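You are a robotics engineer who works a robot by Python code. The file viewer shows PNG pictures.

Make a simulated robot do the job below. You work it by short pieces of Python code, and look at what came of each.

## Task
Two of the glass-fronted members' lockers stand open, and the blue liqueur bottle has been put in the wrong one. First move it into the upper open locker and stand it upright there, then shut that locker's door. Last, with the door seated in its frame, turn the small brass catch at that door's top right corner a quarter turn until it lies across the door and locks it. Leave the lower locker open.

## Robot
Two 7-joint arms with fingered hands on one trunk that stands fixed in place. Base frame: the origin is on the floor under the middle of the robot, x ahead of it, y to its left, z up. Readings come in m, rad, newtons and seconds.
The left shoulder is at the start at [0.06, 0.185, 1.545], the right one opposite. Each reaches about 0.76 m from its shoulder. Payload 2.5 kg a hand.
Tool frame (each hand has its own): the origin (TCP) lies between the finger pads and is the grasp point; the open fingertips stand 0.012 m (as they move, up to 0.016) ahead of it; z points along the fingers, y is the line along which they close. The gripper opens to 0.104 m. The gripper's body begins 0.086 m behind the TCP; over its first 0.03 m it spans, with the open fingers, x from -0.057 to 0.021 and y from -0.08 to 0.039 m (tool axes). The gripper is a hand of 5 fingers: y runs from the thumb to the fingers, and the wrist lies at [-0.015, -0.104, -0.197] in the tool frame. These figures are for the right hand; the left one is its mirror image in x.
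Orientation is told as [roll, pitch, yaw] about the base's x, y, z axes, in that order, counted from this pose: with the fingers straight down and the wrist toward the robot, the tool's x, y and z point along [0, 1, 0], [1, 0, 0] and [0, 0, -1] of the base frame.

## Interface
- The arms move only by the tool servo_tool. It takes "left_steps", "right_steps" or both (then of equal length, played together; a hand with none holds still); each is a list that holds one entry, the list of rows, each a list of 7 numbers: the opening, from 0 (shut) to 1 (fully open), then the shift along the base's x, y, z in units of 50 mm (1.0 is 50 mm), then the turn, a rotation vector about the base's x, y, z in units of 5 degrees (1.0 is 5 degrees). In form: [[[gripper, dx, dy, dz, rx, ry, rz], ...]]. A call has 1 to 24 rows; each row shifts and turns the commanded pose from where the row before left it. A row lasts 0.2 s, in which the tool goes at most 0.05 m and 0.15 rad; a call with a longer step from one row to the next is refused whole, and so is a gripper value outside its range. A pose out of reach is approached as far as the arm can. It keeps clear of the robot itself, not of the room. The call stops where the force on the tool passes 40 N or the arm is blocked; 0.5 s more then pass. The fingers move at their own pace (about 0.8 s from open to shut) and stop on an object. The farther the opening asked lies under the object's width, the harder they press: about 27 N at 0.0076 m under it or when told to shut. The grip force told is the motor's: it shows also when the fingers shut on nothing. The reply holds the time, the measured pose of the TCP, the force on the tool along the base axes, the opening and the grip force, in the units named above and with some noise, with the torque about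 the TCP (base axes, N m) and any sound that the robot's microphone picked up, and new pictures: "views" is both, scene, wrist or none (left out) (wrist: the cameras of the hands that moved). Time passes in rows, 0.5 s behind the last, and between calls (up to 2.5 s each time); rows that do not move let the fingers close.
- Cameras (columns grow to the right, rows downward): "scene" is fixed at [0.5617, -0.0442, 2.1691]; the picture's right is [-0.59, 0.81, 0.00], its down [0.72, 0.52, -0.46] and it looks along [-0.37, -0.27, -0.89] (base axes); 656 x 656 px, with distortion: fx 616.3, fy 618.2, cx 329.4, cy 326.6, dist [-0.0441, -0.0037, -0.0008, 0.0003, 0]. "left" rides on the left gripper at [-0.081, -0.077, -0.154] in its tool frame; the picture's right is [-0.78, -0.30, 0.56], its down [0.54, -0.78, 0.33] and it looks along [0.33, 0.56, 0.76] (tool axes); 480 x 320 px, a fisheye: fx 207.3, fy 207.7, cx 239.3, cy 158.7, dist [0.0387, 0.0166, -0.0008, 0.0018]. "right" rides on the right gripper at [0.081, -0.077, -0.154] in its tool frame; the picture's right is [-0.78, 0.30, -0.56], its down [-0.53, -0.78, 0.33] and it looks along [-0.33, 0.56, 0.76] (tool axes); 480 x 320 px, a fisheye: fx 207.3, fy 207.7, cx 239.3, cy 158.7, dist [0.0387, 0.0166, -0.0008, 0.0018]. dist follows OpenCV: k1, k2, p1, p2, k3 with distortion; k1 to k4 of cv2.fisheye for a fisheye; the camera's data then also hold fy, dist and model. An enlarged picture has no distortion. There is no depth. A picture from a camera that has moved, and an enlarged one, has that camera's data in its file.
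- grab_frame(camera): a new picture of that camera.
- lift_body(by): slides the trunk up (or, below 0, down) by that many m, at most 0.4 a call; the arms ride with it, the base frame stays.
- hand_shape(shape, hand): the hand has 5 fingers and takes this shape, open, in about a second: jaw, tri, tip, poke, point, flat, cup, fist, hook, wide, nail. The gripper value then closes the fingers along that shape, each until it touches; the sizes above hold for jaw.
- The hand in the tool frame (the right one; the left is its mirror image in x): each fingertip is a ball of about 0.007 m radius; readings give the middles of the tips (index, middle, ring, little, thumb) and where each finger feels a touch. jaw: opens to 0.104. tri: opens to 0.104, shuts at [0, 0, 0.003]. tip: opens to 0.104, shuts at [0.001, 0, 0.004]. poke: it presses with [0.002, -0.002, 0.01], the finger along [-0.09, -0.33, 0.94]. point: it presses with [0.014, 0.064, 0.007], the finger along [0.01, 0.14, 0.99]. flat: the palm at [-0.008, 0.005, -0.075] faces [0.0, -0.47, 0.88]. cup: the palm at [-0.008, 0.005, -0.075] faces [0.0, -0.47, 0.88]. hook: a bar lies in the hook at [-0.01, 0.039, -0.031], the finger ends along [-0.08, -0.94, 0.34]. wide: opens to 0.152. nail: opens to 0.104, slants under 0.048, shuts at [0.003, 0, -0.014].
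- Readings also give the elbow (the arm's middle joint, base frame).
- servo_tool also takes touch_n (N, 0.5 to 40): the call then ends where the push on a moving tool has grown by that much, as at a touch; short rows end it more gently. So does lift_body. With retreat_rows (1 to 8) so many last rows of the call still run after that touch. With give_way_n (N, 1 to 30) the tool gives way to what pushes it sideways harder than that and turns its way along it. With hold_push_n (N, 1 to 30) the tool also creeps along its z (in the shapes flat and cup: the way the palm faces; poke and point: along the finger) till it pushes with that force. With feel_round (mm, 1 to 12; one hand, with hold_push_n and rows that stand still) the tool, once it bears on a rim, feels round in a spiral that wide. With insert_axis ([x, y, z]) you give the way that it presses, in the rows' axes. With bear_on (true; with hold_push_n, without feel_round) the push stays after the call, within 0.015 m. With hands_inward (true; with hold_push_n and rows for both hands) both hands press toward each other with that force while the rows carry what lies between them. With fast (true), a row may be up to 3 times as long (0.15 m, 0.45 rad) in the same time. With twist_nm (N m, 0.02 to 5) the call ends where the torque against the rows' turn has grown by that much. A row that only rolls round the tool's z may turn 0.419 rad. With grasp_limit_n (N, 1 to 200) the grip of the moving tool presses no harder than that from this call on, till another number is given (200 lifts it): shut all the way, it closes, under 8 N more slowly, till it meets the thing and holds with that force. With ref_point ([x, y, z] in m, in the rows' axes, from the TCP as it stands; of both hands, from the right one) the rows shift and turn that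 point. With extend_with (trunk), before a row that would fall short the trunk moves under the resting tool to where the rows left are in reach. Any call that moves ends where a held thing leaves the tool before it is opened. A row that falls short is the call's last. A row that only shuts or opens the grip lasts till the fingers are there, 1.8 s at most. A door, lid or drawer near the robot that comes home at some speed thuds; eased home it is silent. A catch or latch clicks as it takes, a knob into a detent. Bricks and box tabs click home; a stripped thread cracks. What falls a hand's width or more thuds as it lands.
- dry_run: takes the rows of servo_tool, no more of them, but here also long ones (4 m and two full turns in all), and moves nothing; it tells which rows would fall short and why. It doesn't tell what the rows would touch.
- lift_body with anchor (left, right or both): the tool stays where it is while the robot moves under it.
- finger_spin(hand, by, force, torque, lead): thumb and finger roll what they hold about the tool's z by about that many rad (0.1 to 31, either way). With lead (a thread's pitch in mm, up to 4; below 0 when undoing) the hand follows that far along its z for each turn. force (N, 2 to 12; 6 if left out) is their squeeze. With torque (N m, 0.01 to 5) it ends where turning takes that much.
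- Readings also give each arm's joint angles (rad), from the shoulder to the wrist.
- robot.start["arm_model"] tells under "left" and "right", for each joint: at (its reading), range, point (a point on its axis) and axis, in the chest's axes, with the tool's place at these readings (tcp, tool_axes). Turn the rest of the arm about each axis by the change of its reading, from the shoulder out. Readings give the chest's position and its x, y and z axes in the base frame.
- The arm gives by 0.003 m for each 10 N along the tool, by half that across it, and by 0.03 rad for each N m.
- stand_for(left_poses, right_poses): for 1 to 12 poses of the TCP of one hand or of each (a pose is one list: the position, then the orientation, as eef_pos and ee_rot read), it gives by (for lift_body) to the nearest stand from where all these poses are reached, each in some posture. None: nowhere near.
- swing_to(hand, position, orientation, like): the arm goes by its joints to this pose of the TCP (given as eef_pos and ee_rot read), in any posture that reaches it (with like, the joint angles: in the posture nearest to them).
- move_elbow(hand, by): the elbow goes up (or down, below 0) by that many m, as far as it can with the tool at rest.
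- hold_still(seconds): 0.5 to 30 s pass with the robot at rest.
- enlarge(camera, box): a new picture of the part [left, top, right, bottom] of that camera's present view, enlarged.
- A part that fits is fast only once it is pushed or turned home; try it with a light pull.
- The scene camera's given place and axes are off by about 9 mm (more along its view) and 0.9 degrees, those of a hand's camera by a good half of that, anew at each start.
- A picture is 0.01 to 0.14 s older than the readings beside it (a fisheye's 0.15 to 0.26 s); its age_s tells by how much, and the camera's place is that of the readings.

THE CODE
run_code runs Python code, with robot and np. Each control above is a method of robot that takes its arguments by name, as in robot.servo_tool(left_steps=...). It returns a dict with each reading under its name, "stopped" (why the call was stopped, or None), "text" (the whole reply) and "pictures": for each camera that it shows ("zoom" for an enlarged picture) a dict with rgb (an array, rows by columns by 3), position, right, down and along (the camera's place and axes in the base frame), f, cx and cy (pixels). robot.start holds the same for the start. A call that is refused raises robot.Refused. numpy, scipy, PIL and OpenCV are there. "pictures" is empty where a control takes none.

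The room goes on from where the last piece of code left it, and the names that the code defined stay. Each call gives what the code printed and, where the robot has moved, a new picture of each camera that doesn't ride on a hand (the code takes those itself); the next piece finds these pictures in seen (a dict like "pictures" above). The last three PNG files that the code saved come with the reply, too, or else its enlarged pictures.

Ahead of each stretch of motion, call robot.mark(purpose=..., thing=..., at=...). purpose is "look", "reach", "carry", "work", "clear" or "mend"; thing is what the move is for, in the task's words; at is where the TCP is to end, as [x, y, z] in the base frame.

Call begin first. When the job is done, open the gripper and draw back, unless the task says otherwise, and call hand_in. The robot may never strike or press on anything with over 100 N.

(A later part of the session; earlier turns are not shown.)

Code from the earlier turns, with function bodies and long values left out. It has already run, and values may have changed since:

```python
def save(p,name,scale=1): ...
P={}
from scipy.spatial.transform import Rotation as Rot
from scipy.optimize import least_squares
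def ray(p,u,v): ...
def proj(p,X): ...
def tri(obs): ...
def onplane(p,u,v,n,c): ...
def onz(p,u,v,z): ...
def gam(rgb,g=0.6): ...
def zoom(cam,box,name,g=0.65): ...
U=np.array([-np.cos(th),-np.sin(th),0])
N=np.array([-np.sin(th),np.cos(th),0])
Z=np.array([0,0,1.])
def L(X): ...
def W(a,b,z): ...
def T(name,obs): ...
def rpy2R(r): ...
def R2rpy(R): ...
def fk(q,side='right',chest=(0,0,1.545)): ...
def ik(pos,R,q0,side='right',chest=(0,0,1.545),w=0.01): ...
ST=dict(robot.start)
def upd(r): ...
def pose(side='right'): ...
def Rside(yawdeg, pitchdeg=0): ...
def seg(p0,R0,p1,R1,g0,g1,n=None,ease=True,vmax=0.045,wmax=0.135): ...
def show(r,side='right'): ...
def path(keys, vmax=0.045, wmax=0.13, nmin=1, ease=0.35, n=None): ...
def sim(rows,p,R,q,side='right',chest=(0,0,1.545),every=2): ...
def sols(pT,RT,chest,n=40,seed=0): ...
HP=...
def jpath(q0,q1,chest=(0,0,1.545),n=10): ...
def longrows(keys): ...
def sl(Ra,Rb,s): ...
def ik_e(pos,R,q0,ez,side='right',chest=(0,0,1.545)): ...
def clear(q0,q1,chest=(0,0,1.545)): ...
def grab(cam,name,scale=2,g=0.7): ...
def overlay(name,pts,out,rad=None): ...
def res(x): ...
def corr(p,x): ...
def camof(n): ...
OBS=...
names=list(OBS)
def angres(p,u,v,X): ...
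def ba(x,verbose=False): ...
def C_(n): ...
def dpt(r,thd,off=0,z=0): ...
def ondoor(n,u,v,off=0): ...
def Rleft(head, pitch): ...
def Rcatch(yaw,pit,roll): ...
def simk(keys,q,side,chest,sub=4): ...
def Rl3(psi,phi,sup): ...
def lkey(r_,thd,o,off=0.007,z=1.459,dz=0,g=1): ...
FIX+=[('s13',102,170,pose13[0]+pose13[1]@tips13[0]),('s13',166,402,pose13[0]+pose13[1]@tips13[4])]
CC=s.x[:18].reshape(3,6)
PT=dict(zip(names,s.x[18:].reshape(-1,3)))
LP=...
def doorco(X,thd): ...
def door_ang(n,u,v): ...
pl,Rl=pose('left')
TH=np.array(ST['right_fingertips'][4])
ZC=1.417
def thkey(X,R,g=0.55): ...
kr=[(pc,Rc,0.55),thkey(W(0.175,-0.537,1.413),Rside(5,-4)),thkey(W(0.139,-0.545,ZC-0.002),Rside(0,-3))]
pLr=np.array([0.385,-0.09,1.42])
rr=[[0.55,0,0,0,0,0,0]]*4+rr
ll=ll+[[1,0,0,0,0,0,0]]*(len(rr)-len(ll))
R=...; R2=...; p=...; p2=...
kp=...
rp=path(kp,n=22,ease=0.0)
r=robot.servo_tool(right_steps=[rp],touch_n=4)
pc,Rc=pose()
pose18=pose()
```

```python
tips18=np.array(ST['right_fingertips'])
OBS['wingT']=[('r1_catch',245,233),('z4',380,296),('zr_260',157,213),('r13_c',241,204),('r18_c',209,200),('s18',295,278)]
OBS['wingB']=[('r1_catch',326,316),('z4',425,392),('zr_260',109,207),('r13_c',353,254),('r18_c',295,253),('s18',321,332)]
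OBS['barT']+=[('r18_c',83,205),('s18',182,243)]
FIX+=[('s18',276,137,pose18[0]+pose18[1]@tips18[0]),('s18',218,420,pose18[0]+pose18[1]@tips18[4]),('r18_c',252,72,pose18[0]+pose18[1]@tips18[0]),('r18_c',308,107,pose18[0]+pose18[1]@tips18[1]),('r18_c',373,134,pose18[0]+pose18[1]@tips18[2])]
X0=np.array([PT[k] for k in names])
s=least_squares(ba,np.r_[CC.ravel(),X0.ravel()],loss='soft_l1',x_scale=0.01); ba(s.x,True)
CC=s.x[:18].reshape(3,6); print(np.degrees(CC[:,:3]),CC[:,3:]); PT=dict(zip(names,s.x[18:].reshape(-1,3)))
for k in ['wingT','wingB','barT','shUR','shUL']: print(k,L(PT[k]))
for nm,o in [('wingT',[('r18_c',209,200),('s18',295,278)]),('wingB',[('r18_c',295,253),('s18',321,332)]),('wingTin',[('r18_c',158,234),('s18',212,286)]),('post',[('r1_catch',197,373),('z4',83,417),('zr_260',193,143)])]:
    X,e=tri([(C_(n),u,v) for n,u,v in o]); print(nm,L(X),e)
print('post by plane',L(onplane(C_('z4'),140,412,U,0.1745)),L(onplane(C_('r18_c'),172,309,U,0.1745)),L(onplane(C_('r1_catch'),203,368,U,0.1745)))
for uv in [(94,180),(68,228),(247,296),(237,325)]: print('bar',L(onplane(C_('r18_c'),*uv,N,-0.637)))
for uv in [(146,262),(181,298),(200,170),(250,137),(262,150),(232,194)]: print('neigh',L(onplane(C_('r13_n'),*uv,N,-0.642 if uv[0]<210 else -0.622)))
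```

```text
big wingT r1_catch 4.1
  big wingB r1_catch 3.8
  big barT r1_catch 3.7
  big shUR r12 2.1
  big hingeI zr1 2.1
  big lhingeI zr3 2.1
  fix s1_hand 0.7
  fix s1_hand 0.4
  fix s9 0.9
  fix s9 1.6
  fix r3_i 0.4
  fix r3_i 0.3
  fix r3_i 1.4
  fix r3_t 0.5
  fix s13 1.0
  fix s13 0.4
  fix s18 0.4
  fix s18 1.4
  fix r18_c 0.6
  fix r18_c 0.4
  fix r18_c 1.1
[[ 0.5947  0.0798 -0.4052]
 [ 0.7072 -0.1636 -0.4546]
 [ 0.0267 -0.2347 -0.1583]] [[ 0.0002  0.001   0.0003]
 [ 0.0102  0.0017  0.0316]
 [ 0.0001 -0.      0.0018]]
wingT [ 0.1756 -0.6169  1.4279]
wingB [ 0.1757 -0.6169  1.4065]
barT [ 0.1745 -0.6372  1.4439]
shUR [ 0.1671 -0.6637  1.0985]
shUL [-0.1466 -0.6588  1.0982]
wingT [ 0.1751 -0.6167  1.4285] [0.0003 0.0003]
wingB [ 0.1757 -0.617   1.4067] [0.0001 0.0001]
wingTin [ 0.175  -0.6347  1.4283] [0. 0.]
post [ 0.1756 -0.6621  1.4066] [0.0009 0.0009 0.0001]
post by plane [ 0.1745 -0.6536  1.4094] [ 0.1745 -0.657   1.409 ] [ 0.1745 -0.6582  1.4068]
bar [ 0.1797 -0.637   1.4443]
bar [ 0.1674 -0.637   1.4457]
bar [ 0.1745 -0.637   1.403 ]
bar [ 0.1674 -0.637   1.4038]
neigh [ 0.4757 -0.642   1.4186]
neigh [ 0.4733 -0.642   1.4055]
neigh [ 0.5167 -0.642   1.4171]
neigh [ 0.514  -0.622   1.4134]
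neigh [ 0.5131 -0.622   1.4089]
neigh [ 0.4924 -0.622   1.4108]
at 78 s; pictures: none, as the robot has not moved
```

```python
pc,Rc=pose()
pP=W(0.1756,-0.6205,1.4195); RP=Rside(0.9,0)
rows=path([(pc,Rc,0.55),(W(0.178,-0.6205,1.4185),Rside(-5,0),0.42),(pP,RP,0.25)],n=5,ease=0.5)
print(robot.dry_run(right_steps=[rows])['text'].split('\n')[0])
robot.mark(purpose='reach',thing='small brass catch',at=[float(v) for v in pP])
r=robot.servo_tool(right_steps=[rows+[[0,0,0,0,0,0,0]]*3],grasp_limit_n=14); show(r); print(r['right_fingertips'])
pc,Rc=pose(); print('tips L',[L(pc+Rc@np.array(t)).round(4) for t in r['right_fingertips']])
zoom('scene',[90,205,190,305],'s19',0.7); zoom('right',[190,150,290,250],'r19_c',0.8);
```

```text
every row is in reach
stopped None | L [ 0.1775 -0.6201  1.4214] rpy [1.572, -0.002, -2.368] F(L) [ 1.2671 -0.3072  0.1   ] T [0.01, -0.01, -0.01] gap 0.0 gf 13.4
 q [-0.194, 0.34, 0.595, 2.211, -0.852, -1.243, 2.492] elbow L [ 0.1816 -0.2241  1.272 ] chest [0.0001, -0.0007, 1.5204]
  > left_mean force: [-0.04, 0.23, -0.22]
  > right_mean force: [-1.19, -0.54, 0.74]
  > right_touch: [[0.0059, -0.0005, 0.004], [-0.0122, 0.0006, 0.0026], -, -, [-0.0003, -0.0072, 0.003]]
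  > right joints allow a turn about the tool's z of: [1.92, -2.793]
[[0.0062, 0.0041, 0.0039], [-0.0113, 0.0064, 0.0037], [-0.0275, -0.0001, 0.0024], [-0.0423, 0.0017, -0.0118], [0.0, -0.0105, 0.0027]]
tips L [array([ 0.1815, -0.624 ,  1.4276]), array([ 0.1839, -0.6239,  1.4101]), array([ 0.1774, -0.6226,  1.3939]), array([ 0.1794, -0.6084,  1.3791]), array([ 0.167 , -0.6227,  1.4214])]
s19 (656, 656, 3) {'position': array([ 0.5617, -0.0442,  2.1691]), 'right': array([-0.5888,  0.8083,  0.    ]), 'down': array([ 0.7177,  0.5229, -0.4599]), 'along': array([-0.3717, -0.2708, -0.888 ]), 'f': 3971.9, 'cx': 1556.5, 'cy': 790.9, 'age_s': 0.088}
r19_c (480, 480, 3) {'position': array([ 0.2502, -0.4044,  1.5002]), 'right': array([-0.6004,  0.1912, -0.7765]), 'down': array([ 0.7886,  0.3029, -0.5351]), 'along': array([ 0.1328, -0.9336, -0.3327]), 'f': 922.4, 'cx': 236.3, 'cy': 40.4, 'age_s': 0.19}
at 81 s; pictures: scene, s19.png, r19_c.png
```

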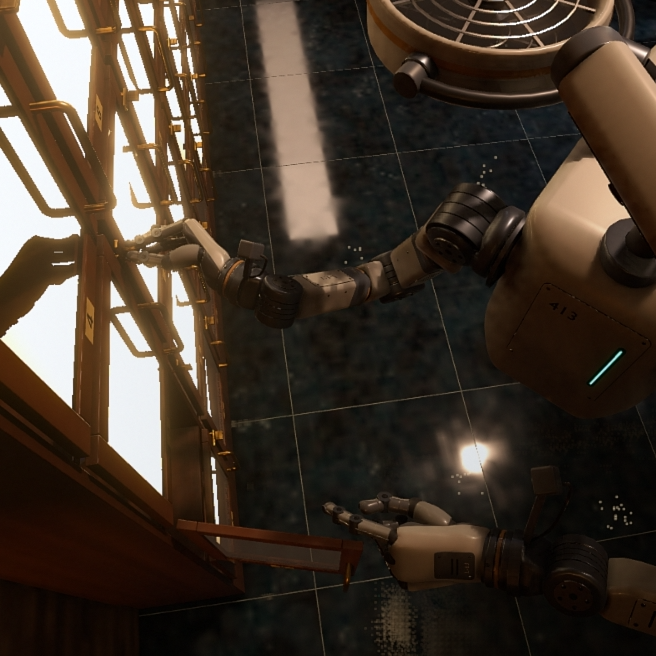

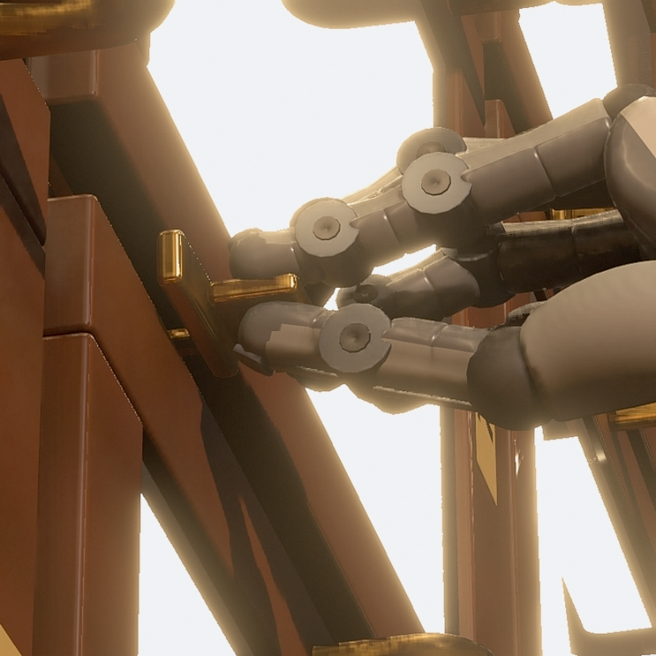

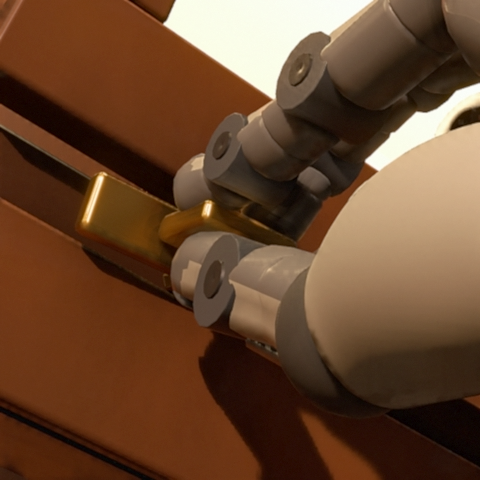

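```python
NT=Rot.from_rotvec(Z*np.radians(0.9)).apply(N)
def turnrows(deg,n,g=0):
    x=np.arange(n+1)/n; s_=x-0.4*np.sin(2*np.pi*x)/(2*np.pi)
    return [[g,0,0,0]+[float(v) for v in NT*deg*d/5] for d in np.diff(s_)]
pc,Rc=pose(); PIV=W(0.1750,-0.6205,1.4097); Rstart=Rc.copy(); pstart=pc.copy()
ref=PIV-(0.5*pc+0.5*pP); print(L(ref))
robot.mark(purpose='work',thing='small brass catch',at=[float(v) for v in W(0.164,-0.6205,1.411)])
print(robot.dry_run(right_steps=[turnrows(45,8)+turnrows(47,8)])['text'].split('\n')[0])
r=robot.servo_tool(right_steps=[turnrows(45,8)],ref_point=[float(v) for v in ref],twist_nm=0.35); show(r); print(r['right_fingertips'])
pc,Rc=pose(); print('turn',np.degrees(Rot.from_matrix(Rc@Rstart.T).as_rotvec()@NT),'tips L',[L(pc+Rc@np.array(t)).round(4) for t in r['right_fingertips']])
zoom('scene',[90,205,190,305],'s20',0.7); zoom('right',[190,150,290,250],'r20_c',0.8);
```

```text
[-0.0015 -0.0002 -0.0108]
every row is in reach
stopped None | L [ 0.1681 -0.621   1.4187] rpy [1.574, -0.787, -2.369] F(L) [ 0.8375 -0.5819  2.5   ] T [0.01, -0.02, -0.01] gap 0.0 gf 13.9
 q [-0.487, 0.473, 0.524, 2.04, -1.349, -1.065, 2.51] elbow L [ 0.2482 -0.2026  1.3033] chest [-0.0002, -0.0014, 1.52]
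  > right_touch: [[0.0058, 0.0, 0.0039], [-0.0118, 0.0025, 0.0037], -, -, [0.0002, -0.0051, 0.0032]]
  > right joints allow a turn about the tool's z of: [2.793, -1.92]
[[0.0062, 0.0041, 0.0039], [-0.0113, 0.0064, 0.0037], [-0.027, -0.0002, -0.0001], [-0.0423, 0.0017, -0.0118], [-0.0003, -0.0099, 0.0037]]
turn 44.976379919204085 tips L [array([ 0.1665, -0.6249,  1.426 ]), array([ 0.1806, -0.6248,  1.4153]), array([ 0.187 , -0.6211,  1.3995]), array([ 0.1993, -0.6095,  1.39  ]), array([ 0.1613, -0.6247,  1.4115])]
s20 (656, 656, 3) {'position': array([ 0.5617, -0.0442,  2.1691]), 'right': array([-0.5888,  0.8083,  0.    ]), 'down': array([ 0.7177,  0.5229, -0.4599]), 'along': array([-0.3717, -0.2708, -0.888 ]), 'f': 3971.9, 'cx': 1556.5, 'cy': 790.9, 'age_s': 0.106}
r20_c (480, 480, 3) {'position': array([ 0.2812, -0.374 ,  1.4198]), 'right': array([-0.9316, -0.1327, -0.3383]), 'down': array([ 0.354 , -0.1208, -0.9274]), 'along': array([ 0.0822, -0.9838,  0.1595]), 'f': 922.4, 'cx': 236.3, 'cy': 40.4, 'age_s': 0.209}
at 83 s; pictures: scene, s20.png, r20_c.png
```

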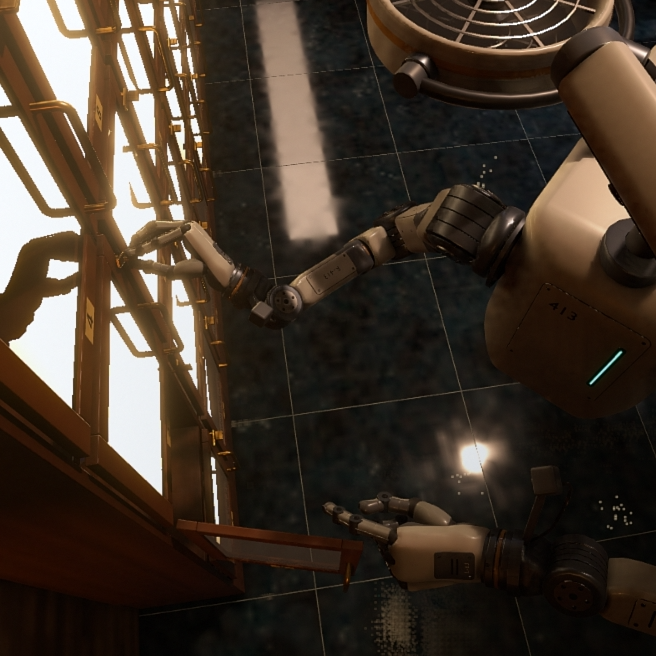

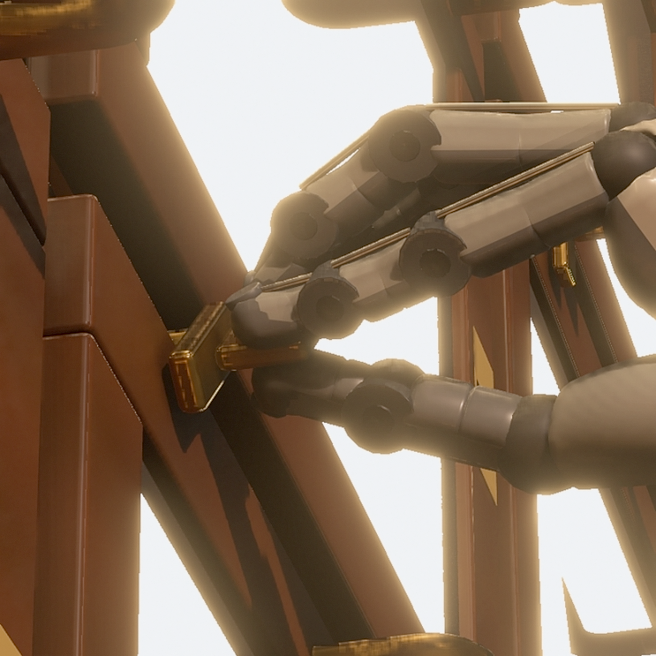

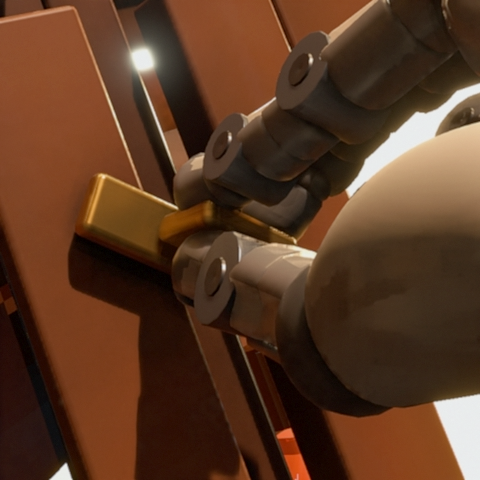

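```python
def ang(n,uv0,uv1,b=-0.636):
    d=L(onplane(C_(n),*uv1,N,b))-L(onplane(C_(n),*uv0,N,b)); return np.degrees(np.arctan2(-d[0],d[2]))
a_door=ang('r20_c',(143,190),(76,8),-0.642); a1=ang('r20_c',(176,210),(106,175)); a2=ang('r20_c',(168,274),(78,235)); print(a_door,a1,a2)
print('start',ang('r18_c',(168,219),(96,179)),ang('r18_c',(200,313),(70,233)),'pinched',ang('r19_c',(176,210),(104,173)),ang('r19_c',(170,272),(79,233)))
```

```text
2.282481588963967 49.722543807046584 51.215211515151324
start 2.170070655415734 -2.031345740906448 pinched 4.138533515766213 6.499483637048903
at 83 s; pictures: none, as the robot has not moved
```

```python
ref2=Rot.from_rotvec(NT*np.radians(45)).apply(ref)
r=robot.servo_tool(right_steps=[turnrows(41,8)],ref_point=[float(v) for v in ref2],twist_nm=0.2); show(r); print(r['right_fingertips'])
pc,Rc=pose(); print('turn',np.degrees(Rot.from_matrix(Rc@Rstart.T).as_rotvec()@NT),'tips L',[L(pc+Rc@np.array(t)).round(4) for t in r['right_fingertips']])
zoom('scene',[90,205,190,305],'s21',0.7); zoom('right',[190,150,290,250],'r21_c',0.8);
```

```text
stopped None | L [ 0.1647 -0.6194  1.4124] rpy [1.67, -1.496, -2.458] F(L) [2.9054 0.2978 3.    ] T [0.04, -0.07, -0.03] gap 0.0 gf 14.1
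 q [-0.78, 0.637, 0.576, 1.899, -1.717, -0.993, 2.484] elbow L [ 0.3013 -0.1984  1.358 ] chest [-0.0002, -0.0013, 1.5204]
  > right_touch: [[0.0057, -0.0005, 0.0032], [-0.011, 0.0024, 0.0037], -, -, [-0.0003, -0.0047, 0.0025]]
  > right joints allow a turn about the tool's z of: [3.665, -1.396]
[[0.0064, 0.0041, 0.0051], [-0.0113, 0.0064, 0.0037], [-0.027, -0.0002, -0.0001], [-0.0423, 0.0017, -0.0118], [-0.0003, -0.0099, 0.0037]]
turn 85.62049022988164 tips L [array([ 0.1585, -0.6243,  1.417 ]), array([ 0.1764, -0.6232,  1.418 ]), array([ 0.1916, -0.6197,  1.4102]), array([ 0.2072, -0.6083,  1.4109]), array([ 0.1642, -0.6231,  1.4025])]
s21 (656, 656, 3) {'position': array([ 0.5617, -0.0442,  2.1691]), 'right': array([-0.5888,  0.8083,  0.    ]), 'down': array([ 0.7177,  0.5229, -0.4599]), 'along': array([-0.3717, -0.2708, -0.888 ]), 'f': 3971.9, 'cx': 1556.5, 'cy': 790.9, 'age_s': 0.091}
r21_c (480, 480, 3) {'position': array([ 0.2644, -0.3894,  1.3393]), 'right': array([-0.9582, -0.163 ,  0.2351]), 'down': array([-0.1013, -0.5754, -0.8116]), 'along': array([ 0.2675, -0.8015,  0.5348]), 'f': 922.4, 'cx': 236.3, 'cy': 40.4, 'age_s': 0.194}
at 85 s; pictures: scene, s21.png, r21_c.png
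```

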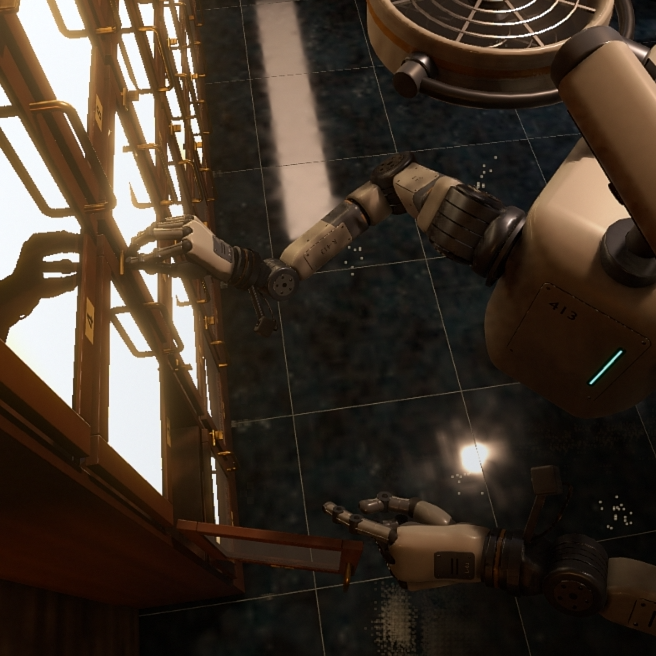

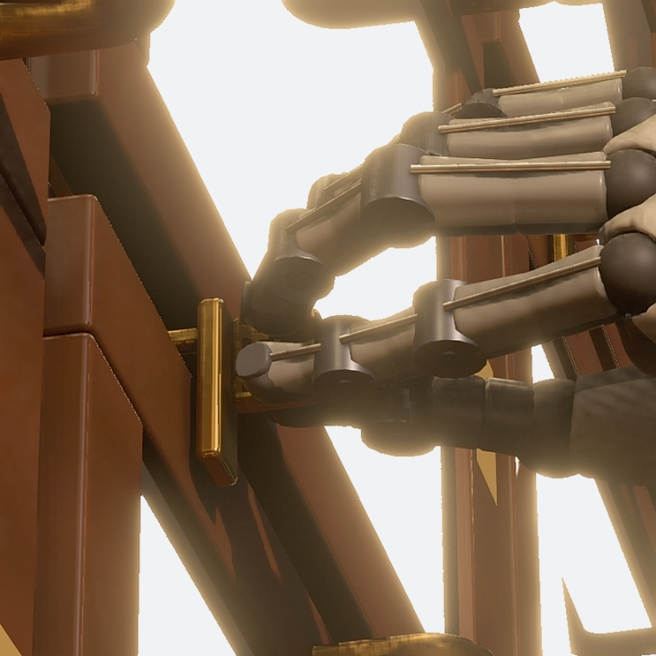

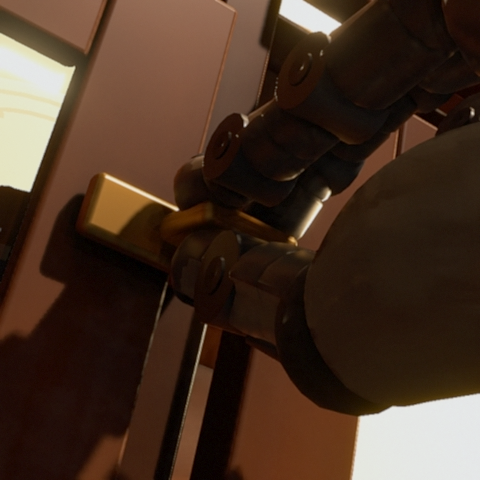

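```python
a_door=ang('r21_c',(203,155),(236,14),-0.642); a1=ang('r21_c',(176,208),(104,173)); a2=ang('r21_c',(168,273),(79,232)); print(a_door,a1,a2)
pc,Rc=pose()
pE=pc+NT*0.10+[0,0,-0.01]
rows=[[0.2,0,0,0,0,0,0],[0.35]+[float(v) for v in NT*0.001/0.05]+[0,0,0]]+path([(pc,Rc,0.45),(pc+NT*0.04,Rc,0.7),(pE,Rc,1.0)],n=8,ease=0.6)
t=robot.dry_run(right_steps=[rows])['text'].split('\n')[0]; print(t)
if t.startswith('every') and abs((a1+a2)/2-90)<4:
    robot.mark(purpose='clear',thing='small brass catch',at=[float(v) for v in pE])
    r=robot.servo_tool(right_steps=[rows],grasp_limit_n=200); show(r)
    zoom('scene',[90,205,190,305],'s22',0.7); grab('right','r22'); zoom('left',[240,20,440,300],'l22',0.7)
```

```text
3.48125608166348 90.88288541274764 90.54454867991797
every row is in reach
stopped None | L [ 0.1653 -0.5183  1.4013] rpy [1.636, -1.499, -2.425] F(L) [0.1441 0.1387 0.3   ] T [-0.03, -0.02, 0.0] gap 0.0955 gf 0.0
 q [-1.031, 0.387, 0.532, 2.164, -1.89, -1.107, 2.512] elbow L [ 0.3087 -0.113   1.3765] chest [0.0003, -0.0012, 1.52]
  > right joints allow a turn about the tool's z of: [1.396, -1.047]
s22 (656, 656, 3) {'position': array([ 0.5617, -0.0442,  2.1691]), 'right': array([-0.5888,  0.8083,  0.    ]), 'down': array([ 0.7177,  0.5229, -0.4599]), 'along': array([-0.3717, -0.2708, -0.888 ]), 'f': 3971.9, 'cx': 1556.5, 'cy': 790.9, 'age_s': 0.101}
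l22 (480, 480, 3) {'position': array([0.3151, 0.0227, 1.5555]), 'right': array([-0.7646, -0.6326,  0.1234]), 'down': array([-0.4454,  0.3804, -0.8104]), 'along': array([ 0.4658, -0.6746, -0.5727]), 'f': 214.3, 'cx': 66.4, 'cy': 236.7, 'age_s': 0.169}
at 90 s; pictures: scene, s22.png, r22.png, l22.png
```

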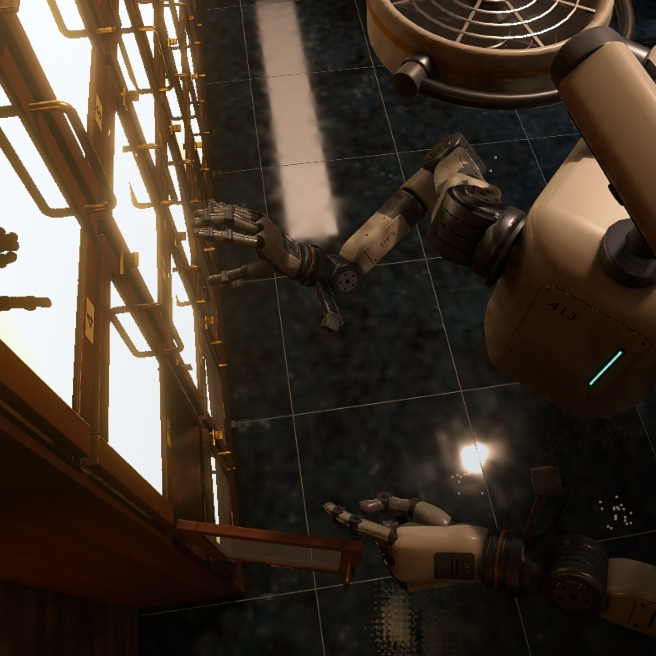

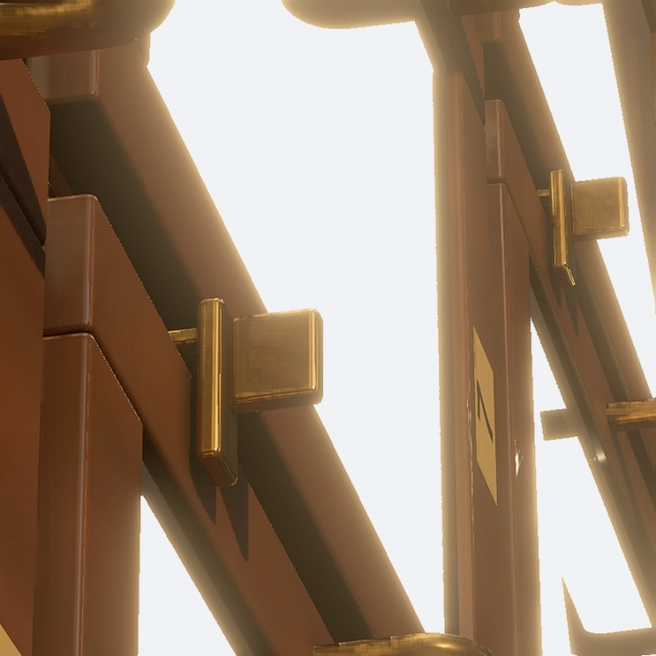

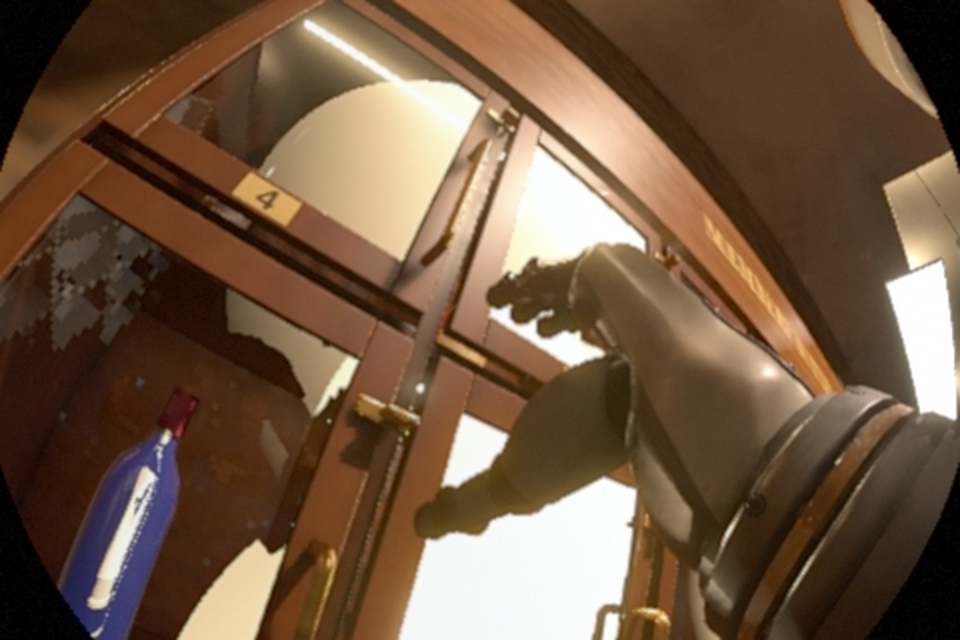

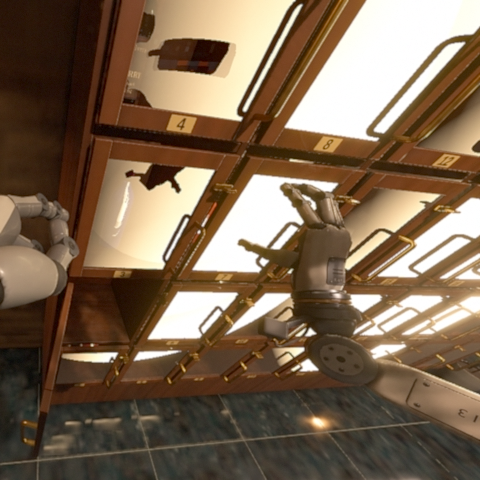

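```python
zoom('right',[165,175,225,235],'r23_c',0.8)
zoom('scene',[60,380,400,656],'s23',0.65)
print('lower door free top corner now/at start',L(onz(C_('s23'),584,420,1.074)),L(onz(C_('z1'),584,420,1.074)))
d=np.abs(P['s23']['rgb'][425:520,420:590].astype(float)-P['z1']['rgb'][425:520,420:590]).mean(); print(d)
```

```text
r23_c (480, 480, 3) {'position': array([ 0.1928, -0.3174,  1.3287]), 'right': array([-0.9574, -0.1642,  0.2375]), 'down': array([-0.1022, -0.5768, -0.8105]), 'along': array([ 0.2701, -0.8002,  0.5355]), 'f': 1503.1, 'cx': 584.0, 'cy': -118.4, 'age_s': 0.187}
s23 (656, 656, 3) {'position': array([ 0.5617, -0.0442,  2.1691]), 'right': array([-0.5888,  0.8083,  0.    ]), 'down': array([ 0.7177,  0.5229, -0.4599]), 'along': array([-0.3717, -0.2708, -0.888 ]), 'f': 1162.6, 'cx': 520.8, 'cy': 11.2, 'age_s': 0.098}
lower door free top corner now/at start [-0.2078 -0.3325  1.074 ] [-0.2078 -0.3325  1.074 ]
25.943508771929825
at 93 s; pictures: r23_c.png, s23.png
```

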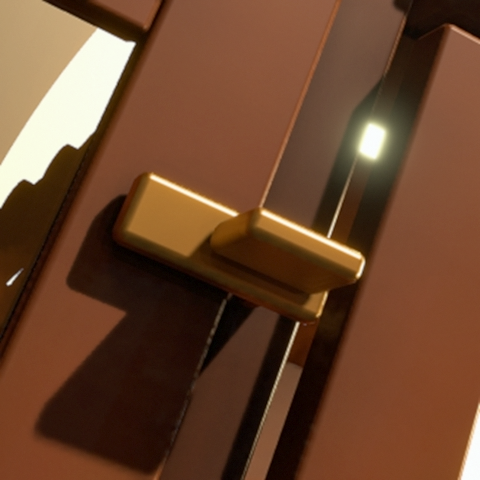

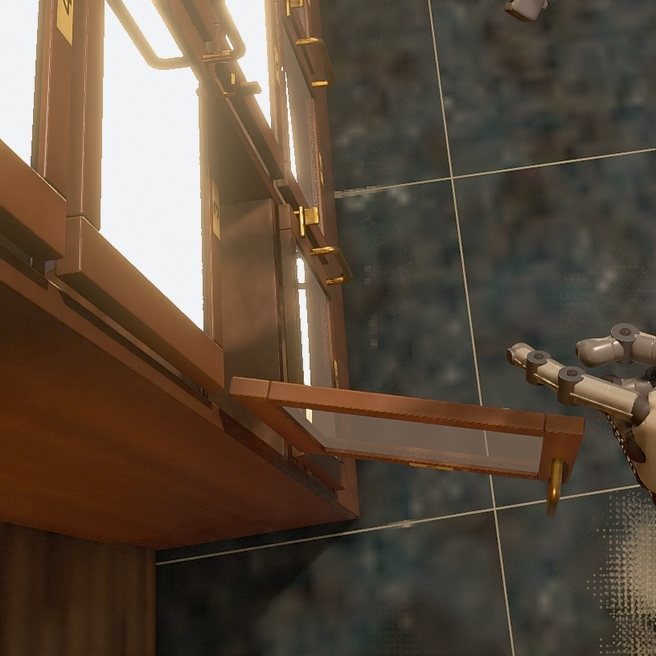

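Request:
hand_in()

```text
Handed in.
```

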